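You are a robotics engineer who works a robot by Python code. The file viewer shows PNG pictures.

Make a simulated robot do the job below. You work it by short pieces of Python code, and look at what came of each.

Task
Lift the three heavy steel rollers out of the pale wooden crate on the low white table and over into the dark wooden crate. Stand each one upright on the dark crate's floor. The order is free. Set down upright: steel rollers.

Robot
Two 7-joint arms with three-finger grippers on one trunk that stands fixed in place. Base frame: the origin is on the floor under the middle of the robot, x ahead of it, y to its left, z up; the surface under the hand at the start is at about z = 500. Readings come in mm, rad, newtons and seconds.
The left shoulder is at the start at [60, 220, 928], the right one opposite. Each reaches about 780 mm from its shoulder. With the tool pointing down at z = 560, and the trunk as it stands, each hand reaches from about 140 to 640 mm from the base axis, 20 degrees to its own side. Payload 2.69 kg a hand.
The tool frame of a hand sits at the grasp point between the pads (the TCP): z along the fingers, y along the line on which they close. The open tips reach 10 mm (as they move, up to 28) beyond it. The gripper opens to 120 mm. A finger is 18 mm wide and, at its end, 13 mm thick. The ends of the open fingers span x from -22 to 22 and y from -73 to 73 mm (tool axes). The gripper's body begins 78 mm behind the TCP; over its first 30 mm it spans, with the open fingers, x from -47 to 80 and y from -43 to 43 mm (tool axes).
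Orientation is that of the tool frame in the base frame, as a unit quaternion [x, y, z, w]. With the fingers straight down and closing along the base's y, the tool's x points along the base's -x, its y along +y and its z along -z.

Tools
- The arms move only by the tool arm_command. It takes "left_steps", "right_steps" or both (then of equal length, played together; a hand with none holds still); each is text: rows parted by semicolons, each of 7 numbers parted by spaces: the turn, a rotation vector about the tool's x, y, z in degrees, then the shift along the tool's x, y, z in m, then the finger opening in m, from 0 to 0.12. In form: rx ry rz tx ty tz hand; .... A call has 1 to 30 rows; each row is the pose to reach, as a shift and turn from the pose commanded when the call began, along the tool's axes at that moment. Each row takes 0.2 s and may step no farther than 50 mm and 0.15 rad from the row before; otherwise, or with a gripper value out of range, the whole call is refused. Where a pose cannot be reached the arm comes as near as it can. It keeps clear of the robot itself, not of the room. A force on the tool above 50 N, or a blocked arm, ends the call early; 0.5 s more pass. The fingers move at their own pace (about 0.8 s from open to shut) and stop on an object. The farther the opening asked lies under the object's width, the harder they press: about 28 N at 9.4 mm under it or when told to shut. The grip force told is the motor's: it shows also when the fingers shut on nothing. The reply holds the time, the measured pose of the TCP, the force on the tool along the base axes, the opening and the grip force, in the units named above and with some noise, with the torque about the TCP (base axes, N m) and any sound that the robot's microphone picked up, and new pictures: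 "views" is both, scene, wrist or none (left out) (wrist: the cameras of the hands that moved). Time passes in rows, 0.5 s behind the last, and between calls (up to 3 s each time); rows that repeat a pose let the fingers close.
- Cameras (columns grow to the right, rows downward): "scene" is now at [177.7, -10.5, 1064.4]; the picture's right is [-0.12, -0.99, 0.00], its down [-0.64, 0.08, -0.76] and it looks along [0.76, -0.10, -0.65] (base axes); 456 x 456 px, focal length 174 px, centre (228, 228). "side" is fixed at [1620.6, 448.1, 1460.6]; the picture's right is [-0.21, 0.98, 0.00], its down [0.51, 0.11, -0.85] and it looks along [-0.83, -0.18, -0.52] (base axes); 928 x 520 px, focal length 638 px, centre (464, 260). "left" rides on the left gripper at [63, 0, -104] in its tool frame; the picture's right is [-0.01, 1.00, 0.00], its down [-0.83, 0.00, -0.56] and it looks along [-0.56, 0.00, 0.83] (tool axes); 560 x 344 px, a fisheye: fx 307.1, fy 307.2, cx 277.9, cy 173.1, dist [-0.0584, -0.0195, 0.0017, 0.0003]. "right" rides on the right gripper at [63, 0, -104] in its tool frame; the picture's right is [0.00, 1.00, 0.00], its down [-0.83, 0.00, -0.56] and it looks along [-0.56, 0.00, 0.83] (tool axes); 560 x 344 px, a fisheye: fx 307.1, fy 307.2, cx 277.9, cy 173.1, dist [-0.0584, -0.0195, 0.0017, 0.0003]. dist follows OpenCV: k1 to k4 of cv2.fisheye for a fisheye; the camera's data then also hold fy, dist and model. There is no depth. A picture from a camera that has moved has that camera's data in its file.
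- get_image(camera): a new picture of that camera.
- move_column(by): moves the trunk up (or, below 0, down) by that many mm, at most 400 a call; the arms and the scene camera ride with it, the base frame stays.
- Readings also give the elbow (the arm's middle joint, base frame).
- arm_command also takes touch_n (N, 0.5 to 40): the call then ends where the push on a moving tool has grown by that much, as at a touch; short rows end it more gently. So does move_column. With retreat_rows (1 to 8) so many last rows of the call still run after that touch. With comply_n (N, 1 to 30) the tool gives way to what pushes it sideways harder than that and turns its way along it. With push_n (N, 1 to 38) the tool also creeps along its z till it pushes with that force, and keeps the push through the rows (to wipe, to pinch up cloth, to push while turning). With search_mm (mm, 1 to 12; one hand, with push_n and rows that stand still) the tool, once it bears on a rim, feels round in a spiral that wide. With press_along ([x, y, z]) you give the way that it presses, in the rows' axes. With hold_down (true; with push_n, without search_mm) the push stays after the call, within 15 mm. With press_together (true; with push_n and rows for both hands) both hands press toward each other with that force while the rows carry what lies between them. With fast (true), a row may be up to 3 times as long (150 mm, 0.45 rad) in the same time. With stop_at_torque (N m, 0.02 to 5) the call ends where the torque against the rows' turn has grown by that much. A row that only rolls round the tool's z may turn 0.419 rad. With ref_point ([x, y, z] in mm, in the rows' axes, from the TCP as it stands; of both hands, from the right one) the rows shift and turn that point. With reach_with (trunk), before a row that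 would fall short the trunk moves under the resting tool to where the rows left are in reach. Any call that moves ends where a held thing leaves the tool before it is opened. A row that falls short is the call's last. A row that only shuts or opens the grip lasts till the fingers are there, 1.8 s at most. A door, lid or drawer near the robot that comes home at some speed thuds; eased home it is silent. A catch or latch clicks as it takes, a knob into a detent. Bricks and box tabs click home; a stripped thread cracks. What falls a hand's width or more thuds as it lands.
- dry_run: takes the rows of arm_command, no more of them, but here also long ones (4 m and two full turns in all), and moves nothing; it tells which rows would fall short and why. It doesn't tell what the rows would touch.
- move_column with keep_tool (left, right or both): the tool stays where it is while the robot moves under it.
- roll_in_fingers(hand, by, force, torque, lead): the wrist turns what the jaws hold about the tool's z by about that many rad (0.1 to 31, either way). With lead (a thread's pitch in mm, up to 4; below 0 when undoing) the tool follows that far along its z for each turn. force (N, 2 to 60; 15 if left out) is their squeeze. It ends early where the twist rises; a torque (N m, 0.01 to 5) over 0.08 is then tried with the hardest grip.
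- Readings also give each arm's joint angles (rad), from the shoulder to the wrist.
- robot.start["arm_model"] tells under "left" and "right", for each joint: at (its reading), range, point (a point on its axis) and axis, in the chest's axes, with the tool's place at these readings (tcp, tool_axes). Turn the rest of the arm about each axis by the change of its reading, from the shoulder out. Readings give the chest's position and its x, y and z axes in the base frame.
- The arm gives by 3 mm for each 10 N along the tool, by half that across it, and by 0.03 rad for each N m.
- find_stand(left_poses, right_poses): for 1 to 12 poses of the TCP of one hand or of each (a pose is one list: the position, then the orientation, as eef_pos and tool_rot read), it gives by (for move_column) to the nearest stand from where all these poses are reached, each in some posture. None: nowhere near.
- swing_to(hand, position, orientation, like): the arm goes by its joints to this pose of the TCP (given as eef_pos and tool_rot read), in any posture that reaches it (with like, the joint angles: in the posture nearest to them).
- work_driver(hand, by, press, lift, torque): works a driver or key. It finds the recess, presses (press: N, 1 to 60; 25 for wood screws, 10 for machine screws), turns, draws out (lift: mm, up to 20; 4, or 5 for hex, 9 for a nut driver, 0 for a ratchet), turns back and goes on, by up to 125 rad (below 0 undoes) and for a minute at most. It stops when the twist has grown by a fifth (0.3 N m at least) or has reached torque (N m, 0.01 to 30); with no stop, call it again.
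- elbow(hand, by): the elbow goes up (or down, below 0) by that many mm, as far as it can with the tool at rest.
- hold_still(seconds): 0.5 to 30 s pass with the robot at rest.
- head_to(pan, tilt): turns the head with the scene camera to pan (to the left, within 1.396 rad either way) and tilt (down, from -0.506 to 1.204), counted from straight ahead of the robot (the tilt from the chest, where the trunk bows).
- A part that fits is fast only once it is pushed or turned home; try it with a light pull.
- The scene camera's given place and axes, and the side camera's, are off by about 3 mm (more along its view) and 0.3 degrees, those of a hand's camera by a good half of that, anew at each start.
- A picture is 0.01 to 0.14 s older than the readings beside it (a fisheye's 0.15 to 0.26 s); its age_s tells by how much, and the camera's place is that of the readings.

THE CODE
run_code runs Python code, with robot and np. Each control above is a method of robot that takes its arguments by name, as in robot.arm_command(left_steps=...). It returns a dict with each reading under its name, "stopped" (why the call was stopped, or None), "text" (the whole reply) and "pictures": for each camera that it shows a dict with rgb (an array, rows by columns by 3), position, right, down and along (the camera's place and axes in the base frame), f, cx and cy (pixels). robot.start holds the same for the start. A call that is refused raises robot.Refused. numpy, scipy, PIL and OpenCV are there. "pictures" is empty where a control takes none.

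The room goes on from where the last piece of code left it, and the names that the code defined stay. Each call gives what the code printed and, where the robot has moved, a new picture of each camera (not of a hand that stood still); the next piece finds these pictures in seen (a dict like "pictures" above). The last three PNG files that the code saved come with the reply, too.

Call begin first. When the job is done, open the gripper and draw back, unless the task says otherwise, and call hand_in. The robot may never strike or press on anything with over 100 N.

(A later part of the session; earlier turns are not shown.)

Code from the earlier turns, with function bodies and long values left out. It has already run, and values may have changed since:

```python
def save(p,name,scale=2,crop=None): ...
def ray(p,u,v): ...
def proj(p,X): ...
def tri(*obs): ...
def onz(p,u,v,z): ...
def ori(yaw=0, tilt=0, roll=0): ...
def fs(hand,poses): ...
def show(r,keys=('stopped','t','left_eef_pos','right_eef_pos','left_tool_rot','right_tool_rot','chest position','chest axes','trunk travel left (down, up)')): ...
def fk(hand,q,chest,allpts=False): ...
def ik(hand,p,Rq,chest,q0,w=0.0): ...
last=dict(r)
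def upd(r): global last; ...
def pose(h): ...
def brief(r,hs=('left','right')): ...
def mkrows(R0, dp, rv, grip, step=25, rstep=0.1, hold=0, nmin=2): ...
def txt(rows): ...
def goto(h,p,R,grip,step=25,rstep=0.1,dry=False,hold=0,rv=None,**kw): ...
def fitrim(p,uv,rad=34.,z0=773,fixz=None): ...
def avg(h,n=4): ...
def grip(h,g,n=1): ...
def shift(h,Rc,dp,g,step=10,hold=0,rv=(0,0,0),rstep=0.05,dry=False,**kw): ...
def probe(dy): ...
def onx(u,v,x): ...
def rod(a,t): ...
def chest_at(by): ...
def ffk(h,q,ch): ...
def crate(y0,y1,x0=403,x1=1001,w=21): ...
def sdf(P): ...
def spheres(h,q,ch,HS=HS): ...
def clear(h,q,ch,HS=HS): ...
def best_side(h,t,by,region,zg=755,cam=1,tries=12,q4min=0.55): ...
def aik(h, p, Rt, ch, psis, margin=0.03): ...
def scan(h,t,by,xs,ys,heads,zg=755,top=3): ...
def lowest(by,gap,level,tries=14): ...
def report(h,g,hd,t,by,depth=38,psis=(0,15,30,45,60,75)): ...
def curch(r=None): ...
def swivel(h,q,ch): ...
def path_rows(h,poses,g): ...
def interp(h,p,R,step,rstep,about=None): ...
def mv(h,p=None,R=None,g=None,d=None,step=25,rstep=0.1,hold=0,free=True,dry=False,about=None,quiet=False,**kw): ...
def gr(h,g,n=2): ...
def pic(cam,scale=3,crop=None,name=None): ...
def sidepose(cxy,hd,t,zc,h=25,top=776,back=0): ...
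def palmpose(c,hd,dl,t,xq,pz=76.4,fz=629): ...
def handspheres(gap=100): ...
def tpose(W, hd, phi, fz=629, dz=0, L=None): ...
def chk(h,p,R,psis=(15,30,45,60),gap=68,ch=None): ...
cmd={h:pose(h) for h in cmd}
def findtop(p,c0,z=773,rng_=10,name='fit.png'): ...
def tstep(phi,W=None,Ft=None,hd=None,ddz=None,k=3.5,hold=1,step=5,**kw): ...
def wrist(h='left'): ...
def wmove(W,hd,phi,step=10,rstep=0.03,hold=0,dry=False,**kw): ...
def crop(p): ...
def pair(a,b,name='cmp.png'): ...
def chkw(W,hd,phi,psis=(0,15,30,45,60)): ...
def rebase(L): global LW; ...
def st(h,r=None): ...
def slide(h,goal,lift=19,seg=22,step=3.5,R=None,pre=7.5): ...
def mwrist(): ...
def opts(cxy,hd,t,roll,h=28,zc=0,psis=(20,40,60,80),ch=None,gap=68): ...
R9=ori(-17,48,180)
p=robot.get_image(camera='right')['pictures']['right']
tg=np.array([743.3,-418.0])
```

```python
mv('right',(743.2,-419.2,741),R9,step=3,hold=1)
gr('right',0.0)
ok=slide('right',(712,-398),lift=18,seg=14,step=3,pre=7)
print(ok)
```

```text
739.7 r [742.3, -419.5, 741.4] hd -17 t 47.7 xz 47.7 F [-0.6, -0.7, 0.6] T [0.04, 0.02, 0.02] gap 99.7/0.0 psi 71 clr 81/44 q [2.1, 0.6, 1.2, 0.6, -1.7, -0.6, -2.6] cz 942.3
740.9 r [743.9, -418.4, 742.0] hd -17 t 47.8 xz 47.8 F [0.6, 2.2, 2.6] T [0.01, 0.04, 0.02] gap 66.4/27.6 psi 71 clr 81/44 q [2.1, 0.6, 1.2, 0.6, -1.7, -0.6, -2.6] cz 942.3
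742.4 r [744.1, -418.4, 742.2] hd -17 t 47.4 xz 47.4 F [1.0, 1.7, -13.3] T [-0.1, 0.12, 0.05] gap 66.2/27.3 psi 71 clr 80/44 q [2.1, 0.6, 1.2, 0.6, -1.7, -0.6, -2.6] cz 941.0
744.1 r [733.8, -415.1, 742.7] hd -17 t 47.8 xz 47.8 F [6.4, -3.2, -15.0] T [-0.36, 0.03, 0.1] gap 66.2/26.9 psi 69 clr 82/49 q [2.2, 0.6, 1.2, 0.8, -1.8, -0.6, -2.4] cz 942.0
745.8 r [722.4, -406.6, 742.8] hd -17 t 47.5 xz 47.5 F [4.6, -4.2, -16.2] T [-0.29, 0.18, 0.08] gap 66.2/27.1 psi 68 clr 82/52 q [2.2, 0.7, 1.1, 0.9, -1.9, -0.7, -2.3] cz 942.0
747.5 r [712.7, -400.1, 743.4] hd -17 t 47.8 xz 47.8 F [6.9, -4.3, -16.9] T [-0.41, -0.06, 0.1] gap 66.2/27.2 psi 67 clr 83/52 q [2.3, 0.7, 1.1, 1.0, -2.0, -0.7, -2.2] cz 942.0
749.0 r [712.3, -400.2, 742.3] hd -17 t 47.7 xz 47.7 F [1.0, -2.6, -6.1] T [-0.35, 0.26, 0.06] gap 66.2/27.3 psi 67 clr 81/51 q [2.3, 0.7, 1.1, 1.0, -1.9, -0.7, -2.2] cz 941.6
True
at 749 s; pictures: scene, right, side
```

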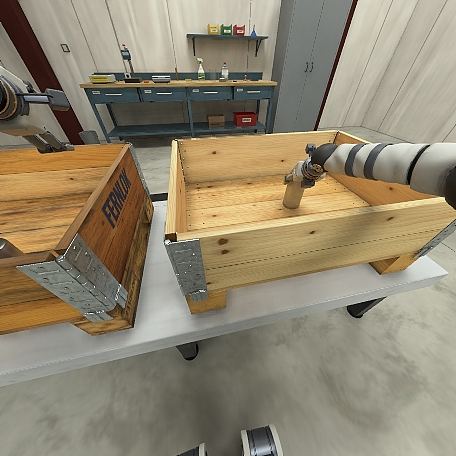

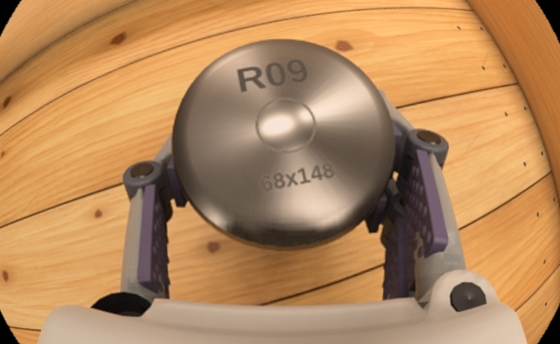

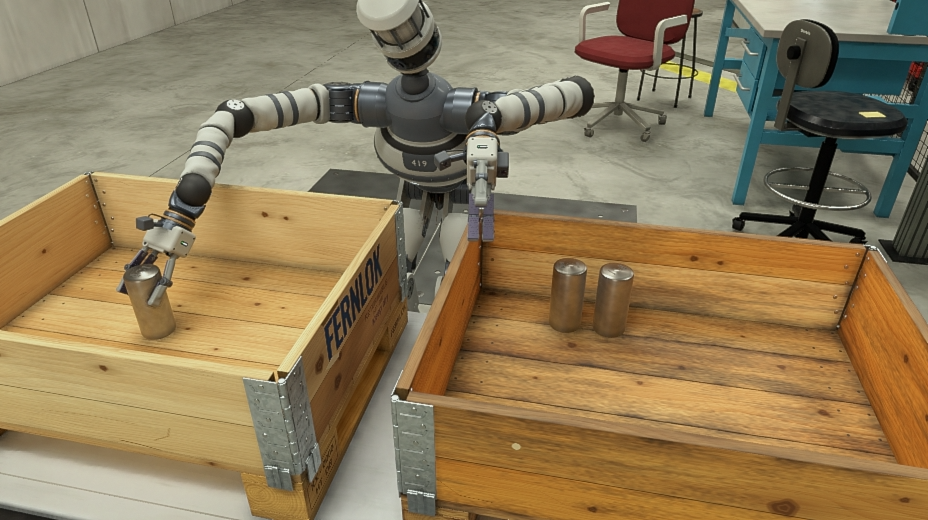

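```python
for g in ((660,-345),(612,-290)):
    print(g,chk('right',(g[0],g[1],742),R9,(50,65,80)))
print('vert',chk('right',(612,-290,730),ori(0,0,-90),(40,70)),chk('right',(612,-290,810),ori(0,0,-90),(40,70)))
ok=slide('right',(660,-345),lift=18,seg=20,step=3.5,pre=4)
print(ok)
p=robot.get_image(camera='right')['pictures']['right']; save(p,'mid.png',1,None)
```

```text
(660, -345) [(50, 64, 53, [2.56, 0.67, 0.65, 1.48, -2.14, -0.66, -1.6]), (65, 64, 45, [2.39, 0.79, 0.96, 1.48, -2.21, -0.81, -1.76]), (80, 64, 32, [2.16, 0.86, 1.33, 1.48, -2.31, -0.95, -1.91])]
(612, -290) [(50, 30, 30, [2.64, 0.65, 0.64, 1.77, -2.28, -0.84, -1.33]), (65, 30, 30, [2.45, 0.79, 0.93, 1.77, -2.33, -1.0, -1.51]), (80, 30, 27, [2.19, 0.88, 1.3, 1.77, -2.41, -1.15, -1.68])]
vert [(40, 73, 98, [2.32, 0.27, 0.66, 0.49, -0.71, -1.41, -1.53]), (70, 73, 80, [2.22, 0.34, 1.2, 0.49, -1.22, -1.52, -1.46])] []
750.1 r [712.3, -400.2, 742.3] hd -17 t 47.7 xz 47.7 F [-1.2, -2.5, -12.7] T [-0.37, 0.1, 0.06] gap 66.2/27.1 psi 67 clr 82/52 q [2.3, 0.7, 1.1, 1.0, -1.9, -0.7, -2.2] cz 941.5
752.0 r [701.7, -387.7, 743.3] hd -17 t 47.7 xz 47.6 F [4.7, -5.8, -17.3] T [-0.38, 0.13, 0.09] gap 66.2/26.2 psi 67 clr 82/51 q [2.3, 0.7, 1.1, 1.2, -2.0, -0.7, -2.1] cz 940.9
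753.9 r [689.3, -374.3, 742.8] hd -17 t 47.8 xz 47.8 F [6.1, -7.0, -16.1] T [-0.4, 0.07, 0.12] gap 66.2/26.9 psi 67 clr 81/49 q [2.3, 0.8, 1.0, 1.3, -2.1, -0.7, -2.0] cz 940.9
755.8 r [673.1, -359.8, 743.1] hd -17 t 47.6 xz 47.5 F [4.7, -4.9, -15.3] T [-0.4, 0.11, 0.09] gap 66.2/27.5 psi 67 clr 77/47 q [2.3, 0.8, 1.0, 1.4, -2.2, -0.8, -1.9] cz 940.9
757.7 r [661.6, -346.1, 743.4] hd -17 t 47.7 xz 47.6 F [5.3, -5.3, -18.0] T [-0.4, 0.06, 0.16] gap 66.2/26.7 psi 67 clr 67/46 q [2.4, 0.8, 1.0, 1.5, -2.2, -0.8, -1.8] cz 940.9
759.2 r [661.7, -346.1, 743.3] hd -18 t 47.7 xz 47.7 F [2.5, -1.8, -7.9] T [-0.41, 0.22, 0.1] gap 66.2/27.0 psi 67 clr 67/45 q [2.4, 0.8, 1.0, 1.5, -2.2, -0.8, -1.8] cz 940.5
True
at 759 s; pictures: scene, right, side, mid.png
```

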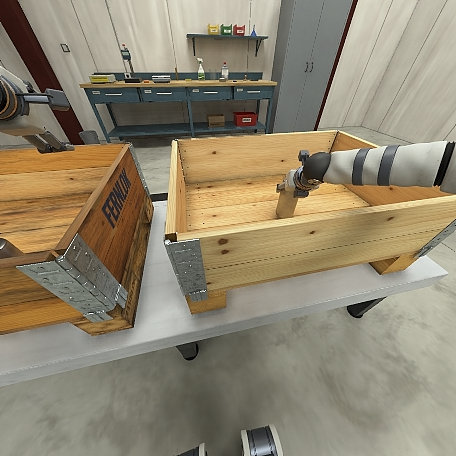

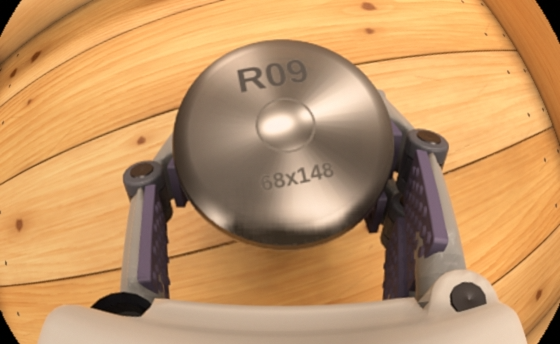

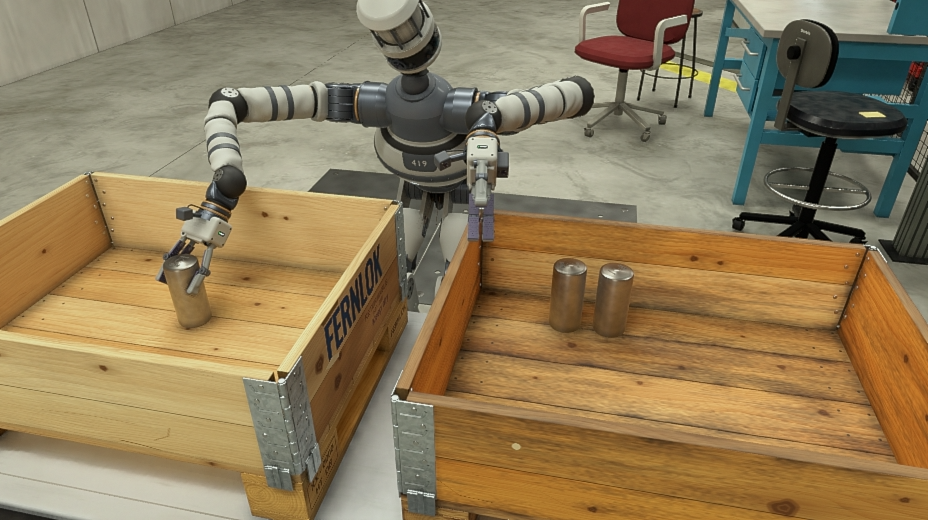

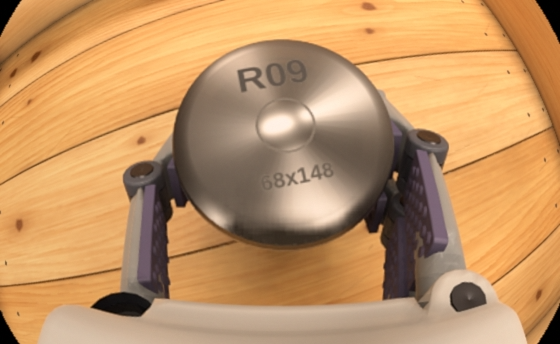

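```python
for g,hd in (((625,-290),5),((585,-220),28),((548,-150),48),((517,-76),62),((517,-76),72)):
    print(g,hd)
    for o in chk('right',(g[0],g[1],742),ori(hd,48,180),(40,55,70)): print('    ',o)
```

```text
(625, -290) 5
     (40, 35, 33, [2.76, 0.65, 0.38, 1.7, -2.39, -0.32, -1.48])
     (55, 35, 33, [2.63, 0.82, 0.65, 1.7, -2.22, -0.48, -1.83])
     (70, 35, 31, [2.41, 0.95, 1.0, 1.7, -2.19, -0.64, -2.06])
(585, -220) 28
     (40, 19, 24, [2.81, 0.67, 0.35, 1.82, -2.81, -0.08, -1.32])
     (55, 19, 24, [2.68, 0.84, 0.61, 1.82, -1.98, -0.25, -2.31])
     (70, 19, 24, [2.45, 0.99, 0.96, 1.82, -1.92, -0.45, -2.54])
(548, -150) 48
     (40, 12, 24, [2.79, 0.62, 0.39, 1.85, 0.67, -0.12, 1.29])
     (55, 12, 24, [2.66, 0.8, 0.65, 1.85, -1.08, -0.18, 2.89])
(517, -76) 62
     (40, 0, 24, [2.74, 0.52, 0.49, 1.86, 0.55, -0.19, 1.33])
     (55, 0, 24, [2.6, 0.69, 0.74, 1.86, -0.72, -0.21, 2.47])
     (70, 0, 24, [2.39, 0.81, 1.05, 1.86, -1.25, -0.4, 2.87])
(517, -76) 72
     (40, 17, 36, [2.7, 0.51, 0.5, 1.73, 0.34, -0.41, 1.41])
     (55, 17, 36, [2.56, 0.67, 0.75, 1.73, -0.31, -0.4, 1.94])
     (70, 17, 33, [2.36, 0.79, 1.07, 1.73, -0.82, -0.52, 2.33])
at 759 s; pictures: none, as the robot has not moved
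```

```python
ok=slide('right',(616,-282),lift=18,seg=20,step=3.5,pre=3.5)
print(ok)
if ok:
    gr('right',0.094)
    pm,_=pose('right'); cmd['right']=pose('right')
    p=robot.get_image(camera='right')['pictures']['right']; c9=findtop(p,pm[:2],z=774,rng_=8)
    for g,hd in (((616,-282),-10),((560,-170),0),((517,-76),10)):
        print(g,hd)
        for o in chk('right',(g[0],g[1],733),ori(hd,8,180),(50,70)): print('    ',o)
```

```text
760.3 r [661.7, -346.1, 743.3] hd -18 t 47.7 xz 47.7 F [2.0, -4.2, -12.7] T [-0.45, 0.11, 0.06] gap 66.2/26.9 psi 67 clr 67/45 q [2.4, 0.8, 1.0, 1.5, -2.2, -0.8, -1.8] cz 940.4
762.2 r [651.1, -333.3, 743.0] hd -18 t 47.7 xz 47.7 F [2.7, -6.6, -14.4] T [-0.44, 0.17, 0.1] gap 66.2/27.3 psi 69 clr 60/43 q [2.3, 0.8, 1.0, 1.5, -2.3, -0.9, -1.8] cz 945.8
764.2 r [639.8, -315.5, 744.5] hd -18 t 47.7 xz 47.7 F [3.7, -7.8, -15.5] T [-0.39, 0.07, 0.16] gap 66.2/26.8 psi 69 clr 51/41 q [2.4, 0.8, 1.0, 1.6, -2.3, -0.9, -1.7] cz 945.8
766.1 r [629.1, -298.9, 744.2] hd -17 t 47.7 xz 47.7 F [2.5, -6.0, -15.0] T [-0.41, 0.18, 0.15] gap 66.2/27.0 psi 69 clr 45/39 q [2.4, 0.8, 1.0, 1.7, -2.3, -1.0, -1.6] cz 945.8
768.0 r [617.2, -283.7, 743.7] hd -18 t 47.4 xz 47.4 F [4.6, -5.7, -18.8] T [-0.39, 0.13, 0.1] gap 66.2/27.0 psi 70 clr 38/37 q [2.4, 0.8, 1.1, 1.7, -2.3, -1.1, -1.6] cz 945.3
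769.5 r [617.2, -283.7, 743.6] hd -18 t 47.7 xz 47.7 F [1.6, -4.9, -4.5] T [-0.39, 0.28, 0.02] gap 66.2/27.2 psi 69 clr 37/35 q [2.4, 0.8, 1.1, 1.7, -2.3, -1.1, -1.6] cz 944.8
True
771.4 r [617.4, -283.5, 743.9] hd -17 t 47.7 xz 47.7 F [0.4, 0.2, 0.6] T [-0.01, 0.01, -0.01] gap 93.7/0.1 psi 69 clr 37/36 q [2.4, 0.8, 1.1, 1.7, -2.3, -1.0, -1.6] cz 944.8
top [ 619.5 -286.3] 0.175
(616, -282) -10
     (50, 74, 116, [2.42, 0.42, 0.79, 0.89, -0.98, -1.18, -2.69])
     (70, 74, 97, [2.29, 0.5, 1.17, 0.89, -1.31, -1.32, -2.62])
(560, -170) 0
     (50, 74, 115, [2.56, 0.38, 0.81, 1.35, -1.08, -1.06, -2.42])
     (70, 74, 101, [2.36, 0.5, 1.18, 1.35, -1.38, -1.28, -2.34])
(517, -76) 10
     (50, 31, 99, [2.58, 0.25, 0.9, 1.49, -1.12, -1.03, -2.31])
     (70, 31, 96, [2.37, 0.36, 1.23, 1.49, -1.41, -1.27, -2.23])
at 771 s; pictures: scene, right, side, fit.png
```

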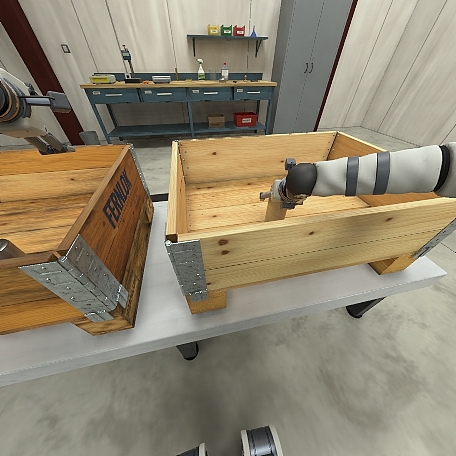

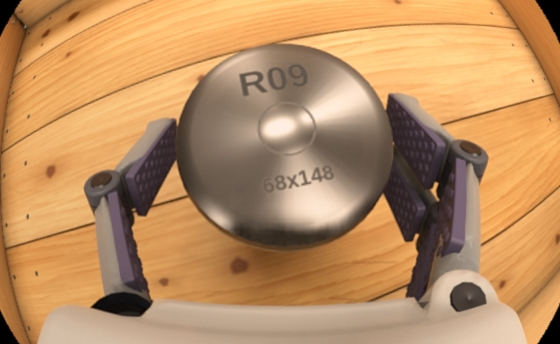

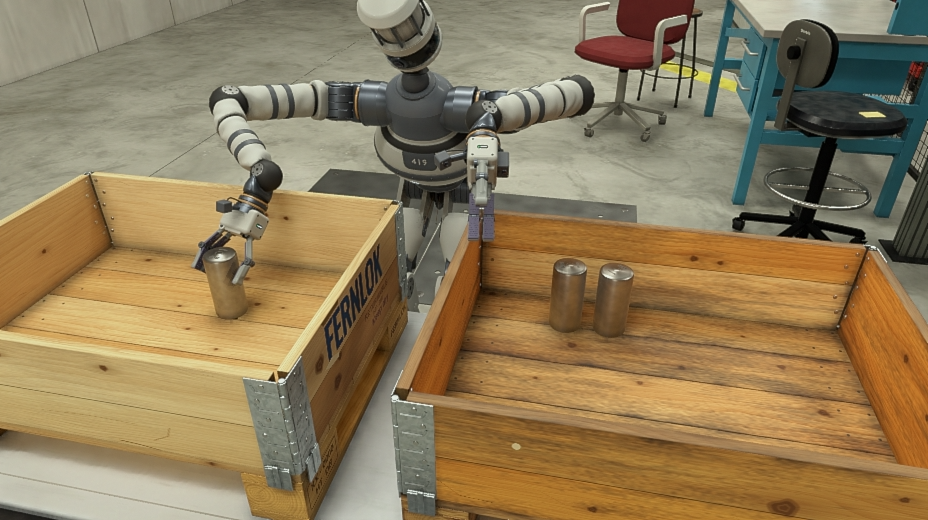

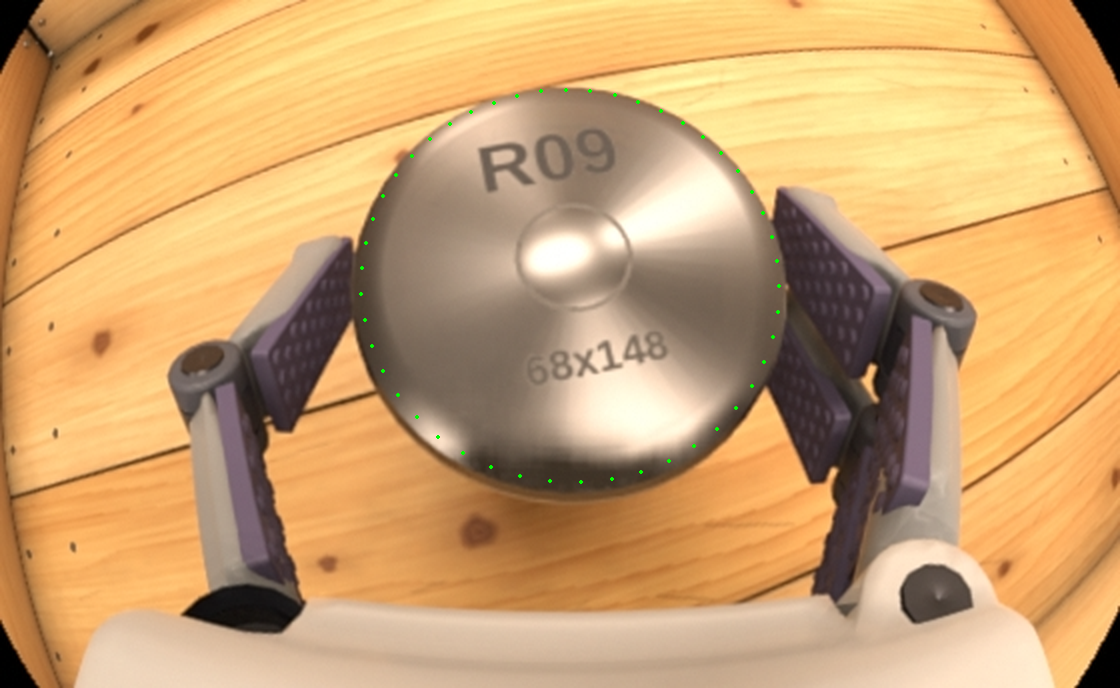

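```python
mv('right',(618.3,-285.3,746),ori(-10,28,180),step=5,rstep=0.04)
mv('right',(618.3,-285.3,742),ori(0,7,180),step=5,rstep=0.04)
mv('right',(618.3,-285.3,733),ori(0,7,180),step=3,hold=2)
print(last['right_contact_force'])
if np.linalg.norm(last['right_contact_force'])<3: gr('right',0.0)
```

```text
774.0 r [617.8, -283.1, 748.2] hd -9 t 28.0 xz 28.0 F [0.2, 0.6, -0.3] T [0.01, 0.02, 0.01] gap 94.0/0.1 psi 70 clr 86/89 q [2.4, 0.7, 1.1, 1.4, -1.7, -1.0, -2.2] cz 944.8
777.0 r [617.7, -284.7, 743.1] hd 5 t 7.1 xz 7.1 F [0.5, 0.6, 0.5] T [0.02, 0.0, 0.0] gap 93.5/0.0 psi 71 clr 83/102 q [2.3, 0.5, 1.2, 0.8, -1.3, -1.4, -2.9] cz 944.8
778.6 r [616.9, -284.4, 732.8] hd 3 t 7.2 xz 7.2 F [0.0, 0.3, 0.1] T [0.01, 0.01, -0.03] gap 93.5/0.1 psi 71 clr 74/96 q [2.3, 0.5, 1.2, 0.8, -1.3, -1.3, -2.8] cz 944.8
[0.0, 0.3, 0.1]
780.0 r [617.1, -284.2, 734.1] hd 4 t 7.4 xz 7.3 F [0.5, 0.5, 3.6] T [0.03, 0.01, -0.03] gap 67.5/28.2 psi 71 clr 75/96 q [2.3, 0.5, 1.2, 0.8, -1.3, -1.3, -2.8] cz 944.5
at 780 s; pictures: scene, right, side
```

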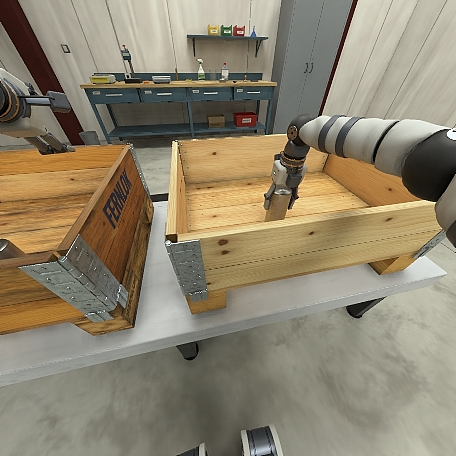

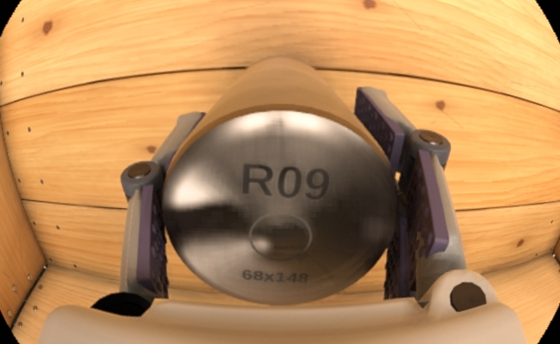

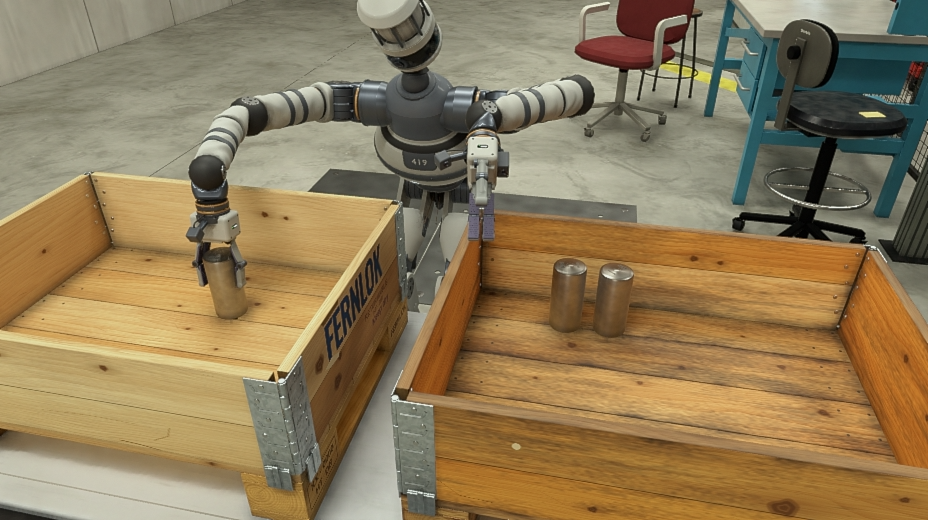

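```python
ok=slide('right',(516,-72),lift=18,seg=22,step=3.5,pre=7.5)
print(ok)
```

```text
781.5 r [617.1, -284.2, 734.1] hd 5 t 7.1 xz 7.1 F [1.9, 3.9, -14.3] T [-0.04, -0.08, -0.04] gap 67.5/27.9 psi 71 clr 75/97 q [2.3, 0.5, 1.2, 0.8, -1.3, -1.3, -2.8] cz 944.6
783.6 r [607.7, -270.1, 734.8] hd 2 t 7.1 xz 7.1 F [4.0, -6.7, -14.4] T [0.06, -0.1, -0.03] gap 67.5/28.2 psi 72 clr 75/97 q [2.3, 0.5, 1.2, 1.0, -1.3, -1.3, -2.8] cz 945.5
785.8 r [600.1, -250.4, 734.1] hd 4 t 7.0 xz 7.0 F [2.3, -6.2, -17.7] T [0.2, -0.12, -0.01] gap 67.5/28.2 psi 72 clr 75/100 q [2.3, 0.5, 1.2, 1.0, -1.3, -1.3, -2.7] cz 945.4
787.9 r [589.6, -229.4, 733.9] hd 3 t 7.1 xz 7.1 F [2.0, -7.3, -15.6] T [0.0, -0.16, -0.03] gap 67.5/27.8 psi 71 clr 75/102 q [2.3, 0.5, 1.2, 1.1, -1.3, -1.3, -2.6] cz 945.5
790.0 r [580.5, -209.9, 734.2] hd 3 t 7.0 xz 7.0 F [1.8, -6.4, -17.4] T [0.11, -0.14, -0.02] gap 67.5/27.8 psi 70 clr 75/103 q [2.3, 0.5, 1.2, 1.2, -1.3, -1.3, -2.5] cz 945.5
792.1 r [571.8, -191.7, 734.8] hd 3 t 7.0 xz 7.0 F [2.2, -6.1, -17.1] T [0.15, -0.06, -0.01] gap 67.5/27.6 psi 71 clr 75/102 q [2.4, 0.5, 1.2, 1.3, -1.4, -1.3, -2.4] cz 943.2
794.3 r [562.5, -170.7, 734.6] hd 2 t 7.1 xz 7.1 F [2.9, -4.9, -18.0] T [0.17, -0.13, -0.1] gap 67.5/28.0 psi 70 clr 75/103 q [2.4, 0.5, 1.2, 1.3, -1.4, -1.3, -2.4] cz 943.1
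796.4 r [552.6, -151.9, 734.9] hd 1 t 7.1 xz 7.1 F [2.8, -7.2, -14.9] T [0.02, -0.14, -0.05] gap 67.5/28.0 psi 69 clr 70/104 q [2.4, 0.5, 1.2, 1.4, -1.4, -1.3, -2.3] cz 943.2
798.5 r [543.9, -132.7, 736.4] hd 1 t 7.3 xz 7.3 F [4.4, -7.7, -16.1] T [-0.07, -0.15, -0.04] gap 67.5/27.2 psi 68 clr 61/104 q [2.4, 0.4, 1.2, 1.4, -1.4, -1.3, -2.2] cz 943.2
800.6 r [535.1, -113.6, 736.9] hd -1 t 7.2 xz 7.2 F [3.0, -6.9, -16.5] T [-0.09, -0.15, -0.04] gap 67.5/27.2 psi 68 clr 53/106 q [2.4, 0.4, 1.2, 1.4, -1.4, -1.3, -2.2] cz 943.9
802.8 r [525.3, -92.7, 737.7] hd 2 t 7.1 xz 7.1 F [2.4, -6.0, -16.6] T [0.12, -0.08, -0.02] gap 67.5/26.7 psi 68 clr 43/105 q [2.4, 0.4, 1.2, 1.5, -1.4, -1.3, -2.1] cz 943.8
804.8 r [516.0, -73.0, 738.3] hd 3 t 7.1 xz 7.1 F [3.5, -7.0, -17.9] T [-0.01, -0.15, -0.05] gap 67.5/27.5 psi 67 clr 34/104 q [2.4, 0.3, 1.2, 1.5, -1.3, -1.3, -2.1] cz 943.8
806.3 r [516.0, -73.4, 738.2] hd 3 t 7.2 xz 7.2 F [-1.2, -2.5, -7.3] T [0.29, -0.04, 0.04] gap 67.5/27.5 psi 68 clr 33/102 q [2.4, 0.3, 1.2, 1.5, -1.4, -1.3, -2.1] cz 940.7
True
at 806 s; pictures: scene, right, side
```

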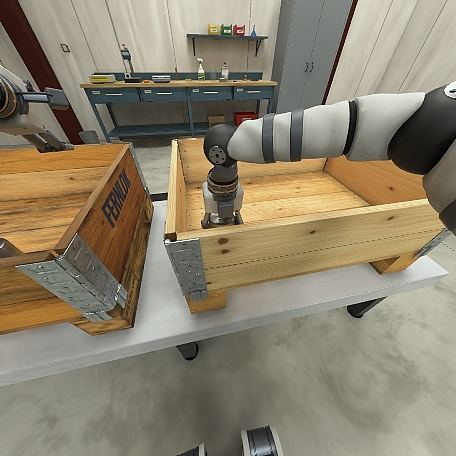

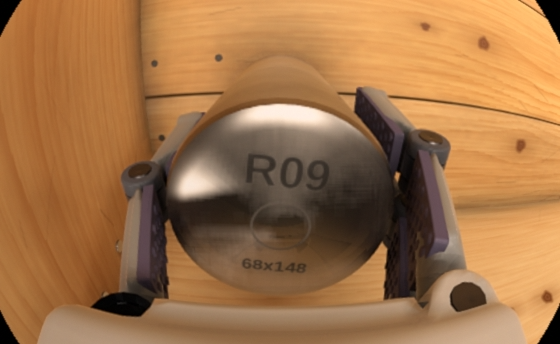

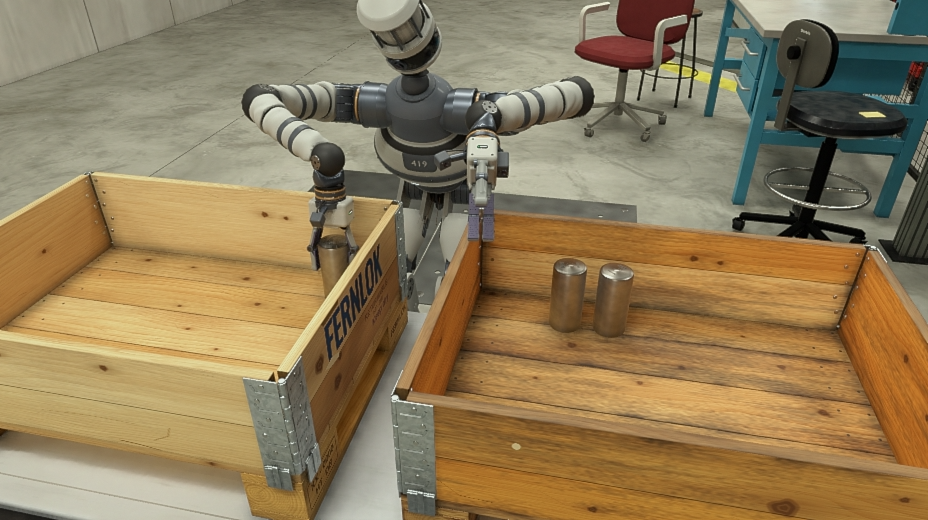

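```python
gr('right',0.088)
mv('right',d=(0,0,6),step=3)
mv('right',d=(0,0,45),step=8,touch_n=8)
mv('right',d=(0,0,45),step=10)
mv('right',(520,-140,900))
mv('right',(535,-375,895),ori(70,20,0),g=0.12)
mv('left',(665,-20,930),ori(-10,55,-90),g=0.088)
mv('left',(575,-65,865),ori(-10,25,-90),step=20,rstep=0.08)
mv('left',(516.5,-74,812),ori(-10,0,-90),step=12,rstep=0.06,hold=2)
c=findtop(robot.get_image(camera='left')['pictures']['left'],(516.5,-74),z=774)
```

```text
807.7 r [516.0, -73.3, 738.1] hd 3 t 7.3 xz 7.3 F [-0.3, -0.8, -0.2] T [0.02, 0.0, -0.02] gap 88.4/0.2 psi 67 clr 33/103 q [2.4, 0.3, 1.2, 1.5, -1.4, -1.3, -2.1] cz 940.7
808.7 r [516.7, -71.6, 744.6] hd 3 t 7.2 xz 7.2 F [0.5, -0.7, 0.9] T [-0.02, 0.03, 0.0] gap 88.4/0.1 psi 67 clr 33/109 q [2.4, 0.3, 1.2, 1.5, -1.3, -1.3, -2.1] cz 940.7
811.1 r [517.4, -72.3, 790.8] hd 3 t 7.4 xz 7.3 F [0.8, 0.6, -0.6] T [0.01, -0.04, 0.04] gap 88.4/0.1 psi 67 clr 34/148 q [2.5, 0.3, 1.2, 1.4, -1.3, -1.4, -2.1] cz 940.7
812.8 r [514.6, -71.5, 836.0] hd 3 t 7.4 xz 7.3 F [-0.4, -0.6, 0.6] T [0.01, -0.04, 0.06] gap 88.4/0.0 psi 68 clr 39/183 q [2.6, 0.3, 1.3, 1.4, -1.2, -1.5, -2.1] cz 937.6
814.5 r [519.7, -140.1, 900.3] hd 3 t 7.2 xz 7.2 F [0.5, 0.1, -0.4] T [0.01, 0.01, 0.0] gap 88.4/0.0 psi 71 clr 89/215 q [2.7, 0.4, 1.3, 1.3, -1.1, -1.6, -2.3] cz 937.6
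819.2 r [534.7, -375.5, 897.9] hd 70 t 20.2 xz -20.2 F [-0.5, -0.1, 0.5] T [0.04, -0.04, -0.01] gap 119.8/0.0 psi 81 clr 55/197 q [2.7, 0.8, 1.1, 0.9, -0.9, -1.7, -1.2] cz 939.7
822.8 l [664.9, -21.8, 930.9] hd -10 t 54.9 xz 0.2 F [0.2, 0.3, 0.3] T [0.0, -0.01, 0.0] gap 88.0/0.1 psi 65 clr 48/184 q [2.6, 0.1, 1.3, 1.2, 1.2, 1.0, -0.4] cz 939.7
825.0 l [574.5, -64.3, 864.3] hd -10 t 25.0 xz -0.2 F [-0.8, -1.3, -0.8] T [0.0, 0.01, 0.02] gap 88.0/0.0 psi 69 clr 63/177 q [2.5, -0.1, 1.4, 1.0, 1.7, 1.3, -0.7] cz 939.7
827.7 l [516.4, -73.5, 812.2] hd 40 t 0.2 xz -0.2 F [0.4, 0.3, 0.4] T [-0.03, -0.01, 0.0] gap 88.0/0.0 psi 75 clr 23/136 q [2.4, -0.3, 1.4, 0.6, 1.9, 1.7, -0.9] cz 939.7
top [514.3 -70.9] 0.24
at 828 s; pictures: scene, right, left, side, fit.png
```

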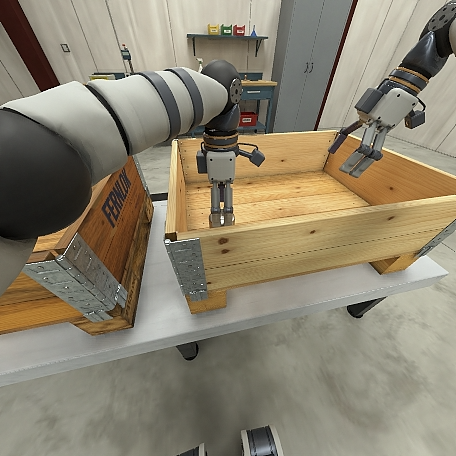

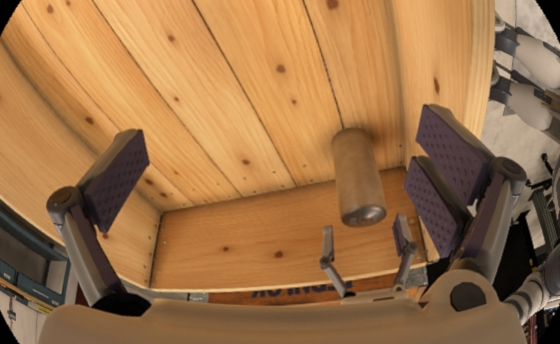

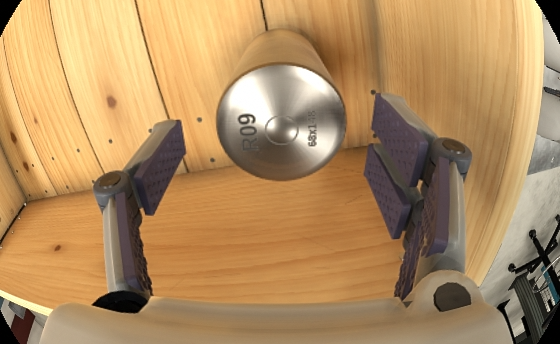

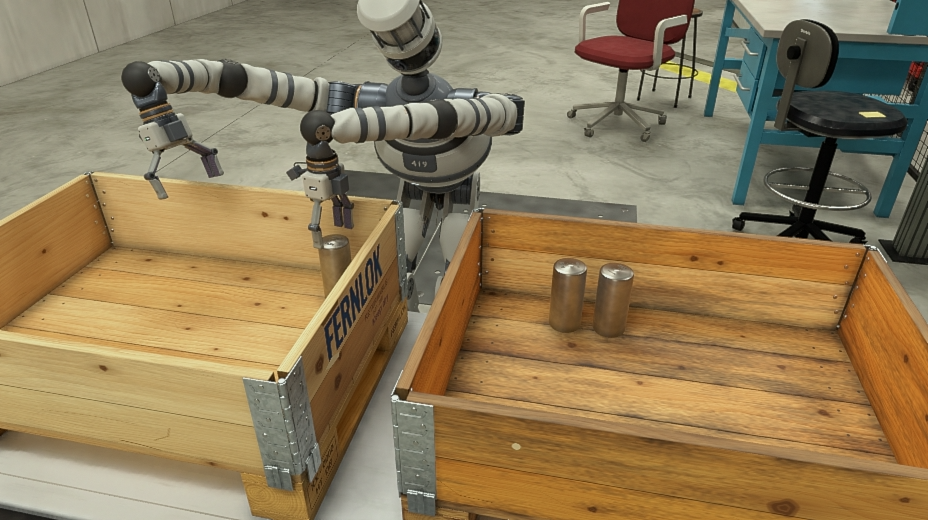

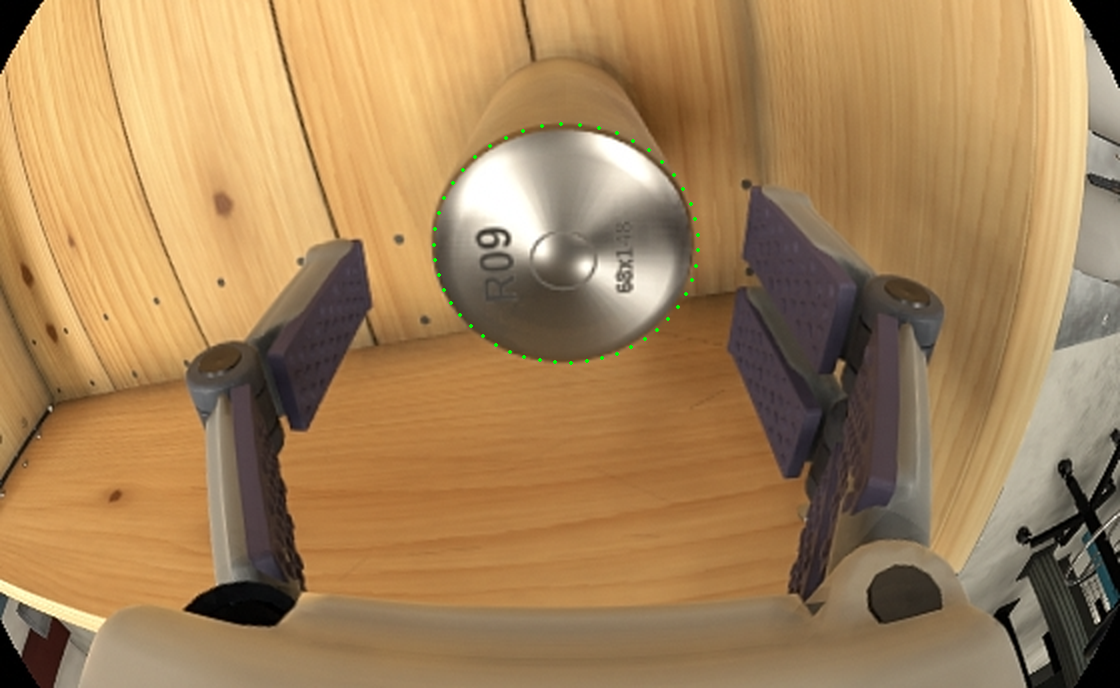

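```python
r=upd(robot.move_column(by=13,keep_tool='left')); cmd={h:pose(h) for h in cmd}; st('left'); st('right')
tg=np.array([513.8,-70.4])
mv('left',(*tg,800),ori(-10,0,-90),step=6,hold=1)
mv('left',(*tg,726),step=10,touch_n=6,g=0.088)
r=upd(robot.elbow(hand='left',by=70)); st('left')
mv('left',(*tg,724.4),ori(-10,0,-90),step=3,hold=2)
mv('left',(*tg,724.4),ori(-10,0,-90),step=3,hold=2)
```

```text
828.6 l [517.4, -75.0, 810.7] hd 40 t 0.2 xz -0.2 F [0.8, -0.4, 0.4] T [-0.01, -0.03, -0.02] gap 88.0/0.2 psi 77 clr 25/140 q [2.3, -0.3, 1.5, 0.6, 1.8, 1.7, -0.9] cz 954.2
828.6 r [535.7, -375.9, 908.4] hd 70 t 20.1 xz -20.1 F [-0.1, 0.2, 0.3] T [0.01, 0.01, -0.03] gap 119.8/0.1 psi 54 clr 64/236 q [2.8, 0.7, 0.6, 0.9, -0.5, -1.5, -1.3] cz 954.2
829.9 l [512.7, -69.8, 802.1] hd -140 t 0.3 xz 0.3 F [0.6, -0.6, 0.1] T [-0.02, -0.03, 0.02] gap 88.0/0.2 psi 77 clr 20/138 q [2.3, -0.2, 1.5, 0.7, 1.8, 1.6, -0.8] cz 954.2
833.4 l [513.2, -69.9, 727.0] hd -158 t 0.4 xz 0.2 F [-0.2, 0.5, 0.1] T [-0.01, 0.0, -0.01] gap 88.0/0.1 psi 78 clr 20/81 q [2.2, -0.2, 1.4, 0.8, 1.8, 1.5, -0.8] cz 954.2
834.7 l [513.4, -70.1, 727.1] hd -140 t 0.3 xz 0.3 F [0.5, 0.2, 0.6] T [0.03, 0.05, 0.01] gap 88.0/0.1 psi 39 clr 20/102 q [2.4, -0.3, 0.8, 0.8, 2.4, 1.3, -0.9] cz 958.0
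  >> left hand out of reach, approached as far as the arm can: row 1
836.0 l [513.5, -70.1, 724.5] hd -50 t 0.2 xz 0.1 F [-0.6, 0.8, 1.1] T [0.03, -0.01, 0.0] gap 88.0/0.1 psi 45 clr 20/98 q [2.3, -0.3, 0.9, 0.8, 2.3, 1.3, -0.9] cz 959.7
837.0 l [514.0, -70.3, 724.9] hd -50 t 0.2 xz 0.1 F [-1.3, -0.7, -0.1] T [0.0, 0.01, -0.01] gap 88.0/0.1 psi 44 clr 19/99 q [2.3, -0.3, 0.9, 0.8, 2.3, 1.3, -0.9] cz 959.7
at 837 s; pictures: scene, right, left, side
```

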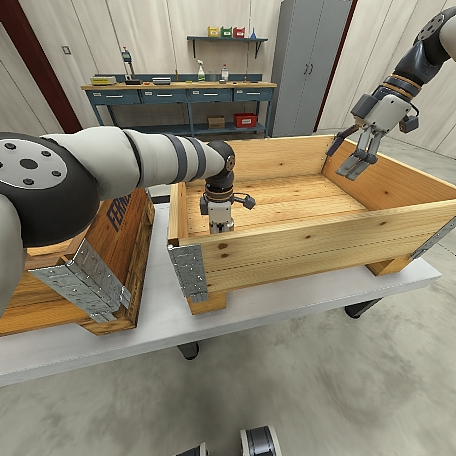

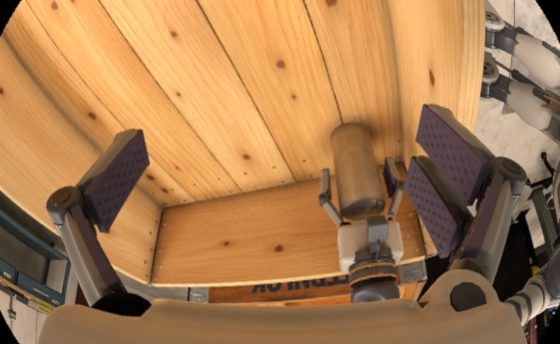

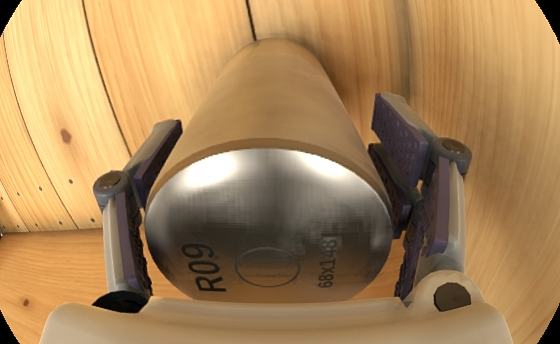

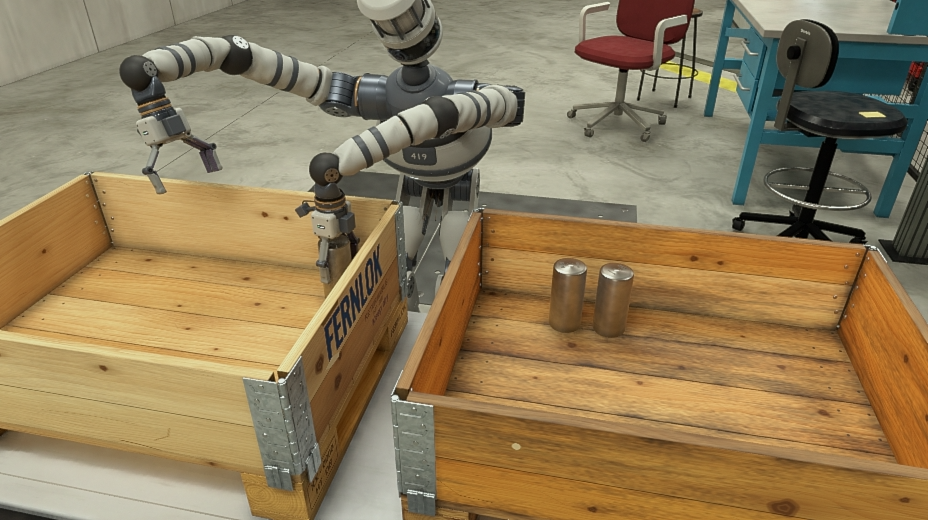

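```python
tg=np.array([515.5,-72.3])
mv('left',(*tg,724.4),ori(-10,0,-90),step=3,hold=2)
gr('left',0.0)
r=upd(robot.hold_still(seconds=0.6)); st('left')
```

```text
838.1 l [515.7, -71.0, 723.7] hd -95 t 0.2 xz 0.2 F [-0.3, -0.8, 0.4] T [0.02, 0.01, -0.03] gap 88.0/0.0 psi 45 clr 20/98 q [2.3, -0.3, 0.9, 0.7, 2.3, 1.3, -0.9] cz 959.7
839.4 l [516.4, -72.8, 724.2] hd -50 t 0.1 xz 0.1 F [-0.2, -0.4, 2.6] T [-0.08, -0.25, 0.01] gap 67.1/27.6 psi 45 clr 31/98 q [2.3, -0.3, 0.9, 0.7, 2.3, 1.3, -0.9] cz 959.7
840.0 l [516.4, -72.8, 724.2] hd -50 t 0.1 xz 0.1 F [0.0, -1.3, 3.3] T [-0.05, -0.25, 0.01] gap 67.1/28.5 psi 45 clr 31/98 q [2.3, -0.3, 0.9, 0.7, 2.3, 1.3, -0.9] cz 959.7
at 840 s; pictures: scene, left, side
```

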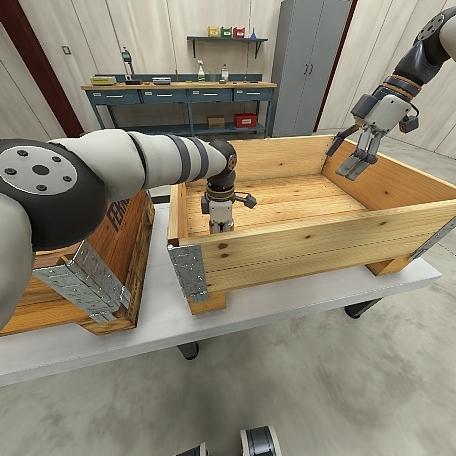

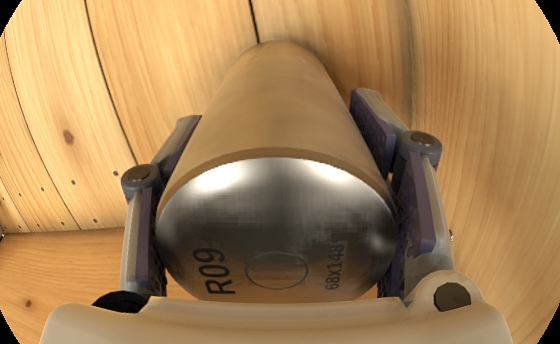

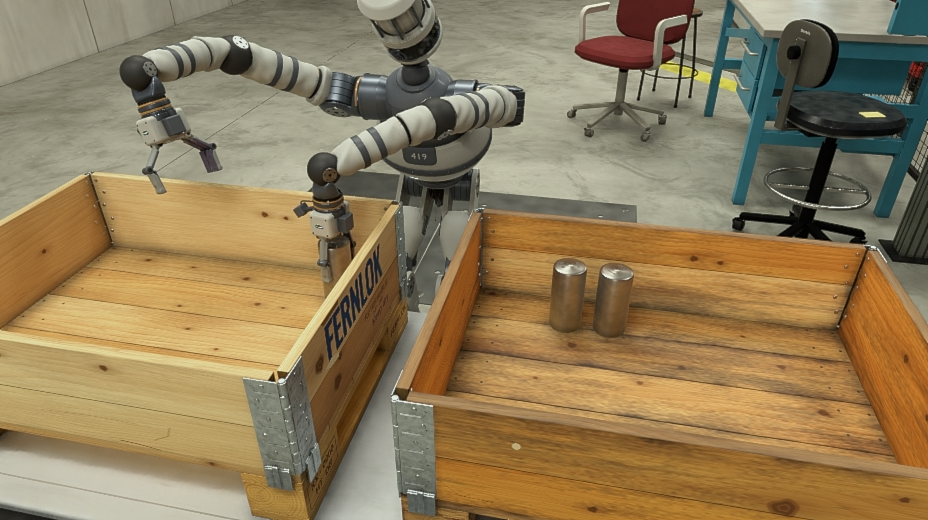

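```python
LW=95.
T=dict(dz=0.,phi=0.,W=np.array([515.8,-72.4]),hd=-10.)
tstep(0,ddz=5);tstep(0,ddz=3.0)
W0=T['W'].copy(); W1=np.array([502.,-54.])
for phi in (3,6,10,14,18,22,26,30,34,38,42,46,50,53):
    r=tstep(phi,W=W0+(W1-W0)*min(1,phi/18),Ft=20.5)
    if r['stopped'] or np.linalg.norm(r['left_contact_force'][:2])>14 or abs(r['left_finger_gap']-67)>1.5: print('halt'); break
```

```text
phi 0 dz 5.0 | 841.5 l [516.4, -72.9, 724.3] hd 0 t 0.0 xz -0.0 F [-0.8, 1.2, -13.3] T [0.02, 0.08, 0.02] gap 67.1/27.2 psi 46 clr 32/98 q [2.3, -0.3, 0.9, 0.7, 2.3, 1.3, -0.9] cz 958.0
phi 0 dz 8.0 | 842.3 l [516.4, -72.9, 724.4] hd 130 t 0.1 xz -0.1 F [-3.0, -0.2, -23.7] T [0.08, 0.02, 0.06] gap 67.1/27.8 psi 46 clr 32/98 q [2.3, -0.3, 0.9, 0.7, 2.3, 1.3, -0.9] cz 957.7
phi 3 dz 7.1 | 843.8 l [521.2, -72.1, 727.4] hd -34 t 0.8 xz 0.3 F [-4.2, -2.6, -18.5] T [0.09, 1.1, 0.13] gap 67.1/27.7 psi 46 clr 37/100 q [2.3, -0.3, 0.9, 0.7, 2.3, 1.3, -0.9] cz 957.8
phi 6 dz 7.7 | 845.1 l [530.4, -70.2, 728.1] hd -12 t 3.5 xz 0.1 F [-4.8, 0.5, -20.4] T [0.11, 1.11, 0.05] gap 67.1/28.4 psi 46 clr 46/100 q [2.3, -0.3, 0.9, 0.7, 2.3, 1.3, -0.9] cz 957.8
phi 10 dz 7.7 | 846.6 l [540.7, -69.5, 729.6] hd -14 t 7.1 xz 0.5 F [-8.1, -0.5, -16.2] T [0.01, 1.39, 0.0] gap 67.1/27.9 psi 45 clr 47/101 q [2.4, -0.3, 0.9, 0.8, 2.2, 1.2, -0.9] cz 957.8
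phi 14 dz 8.9 | 848.1 l [552.7, -68.5, 733.2] hd -12 t 11.6 xz 0.5 F [-7.2, -1.7, -19.3] T [-0.12, 1.23, 0.01] gap 67.1/27.3 psi 43 clr 43/101 q [2.4, -0.2, 0.9, 0.9, 2.2, 1.1, -0.8] cz 958.7
phi 18 dz 9.3 | 849.7 l [565.4, -66.4, 733.5] hd -12 t 15.7 xz 0.4 F [-6.8, -0.2, -19.6] T [-0.12, 0.94, 0.01] gap 67.1/27.4 psi 42 clr 41/99 q [2.4, -0.2, 0.9, 0.9, 2.1, 1.0, -0.8] cz 958.7
phi 22 dz 9.5 | 851.2 l [580.5, -68.9, 734.7] hd -10 t 20.4 xz 0.1 F [-2.8, 1.1, -27.3] T [0.03, 0.6, -0.01] gap 67.1/27.9 psi 40 clr 43/96 q [2.4, -0.2, 0.8, 0.9, 2.1, 0.9, -0.7] cz 957.6
phi 26 dz 7.6 | 852.7 l [595.8, -70.4, 734.3] hd -10 t 24.4 xz 0.0 F [-5.0, 0.7, -22.5] T [-0.02, 0.62, -0.04] gap 67.1/27.7 psi 39 clr 43/91 q [2.4, -0.2, 0.8, 0.9, 2.0, 0.9, -0.7] cz 957.7
phi 30 dz 7.0 | 854.3 l [608.6, -72.9, 733.1] hd -10 t 28.8 xz 0.1 F [-4.5, 1.0, -19.3] T [0.05, 0.53, 0.03] gap 67.1/27.0 psi 37 clr 43/85 q [2.4, -0.3, 0.8, 0.9, 2.0, 0.8, -0.6] cz 957.7
phi 34 dz 7.3 | 855.9 l [623.1, -75.8, 731.9] hd -10 t 33.2 xz 0.2 F [-4.3, -0.1, -21.9] T [0.03, 0.43, 0.04] gap 67.1/27.7 psi 34 clr 44/77 q [2.4, -0.3, 0.7, 0.9, 1.9, 0.7, -0.6] cz 957.6
phi 38 dz 6.9 | 857.8 l [634.2, -78.1, 730.0] hd -10 t 37.5 xz -0.1 F [-3.7, 0.7, -17.8] T [-0.03, 0.32, -0.03] gap 67.1/27.7 psi 33 clr 44/68 q [2.4, -0.3, 0.7, 0.9, 1.8, 0.7, -0.4] cz 957.7
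phi 42 dz 7.7 | 859.4 l [645.1, -81.2, 729.4] hd -10 t 41.5 xz -0.1 F [-5.3, 0.7, -21.2] T [-0.01, 0.26, -0.01] gap 67.1/27.3 psi 34 clr 46/58 q [2.4, -0.3, 0.7, 0.9, 1.7, 0.6, -0.3] cz 957.6
phi 46 dz 7.5 | 861.2 l [655.2, -81.6, 725.4] hd -10 t 45.0 xz 0.1 F [-7.0, 1.7, -18.5] T [0.03, 0.37, -0.01] gap 67.1/27.1 psi 36 clr 43/47 q [2.3, -0.3, 0.7, 0.9, 1.5, 0.6, -0.2] cz 957.4
phi 50 dz 8.1 | 862.7 l [667.2, -83.4, 721.5] hd -10 t 49.2 xz 0.2 F [-5.7, 0.9, -21.6] T [-0.02, 0.18, 0.03] gap 67.1/27.4 psi 40 clr 39/34 q [2.3, -0.3, 0.7, 0.9, 1.3, 0.6, -0.1] cz 958.4
phi 53 dz 7.8 | 864.1 l [674.6, -85.3, 717.8] hd -10 t 52.7 xz 0.1 F [-2.3, 1.4, -23.3] T [-0.02, -0.04, 0.09] gap 67.1/27.2 psi 44 clr 35/21 q [2.2, -0.3, 0.8, 0.9, 1.1, 0.6, -0.0] cz 958.4
at 864 s; pictures: scene, left, side
```

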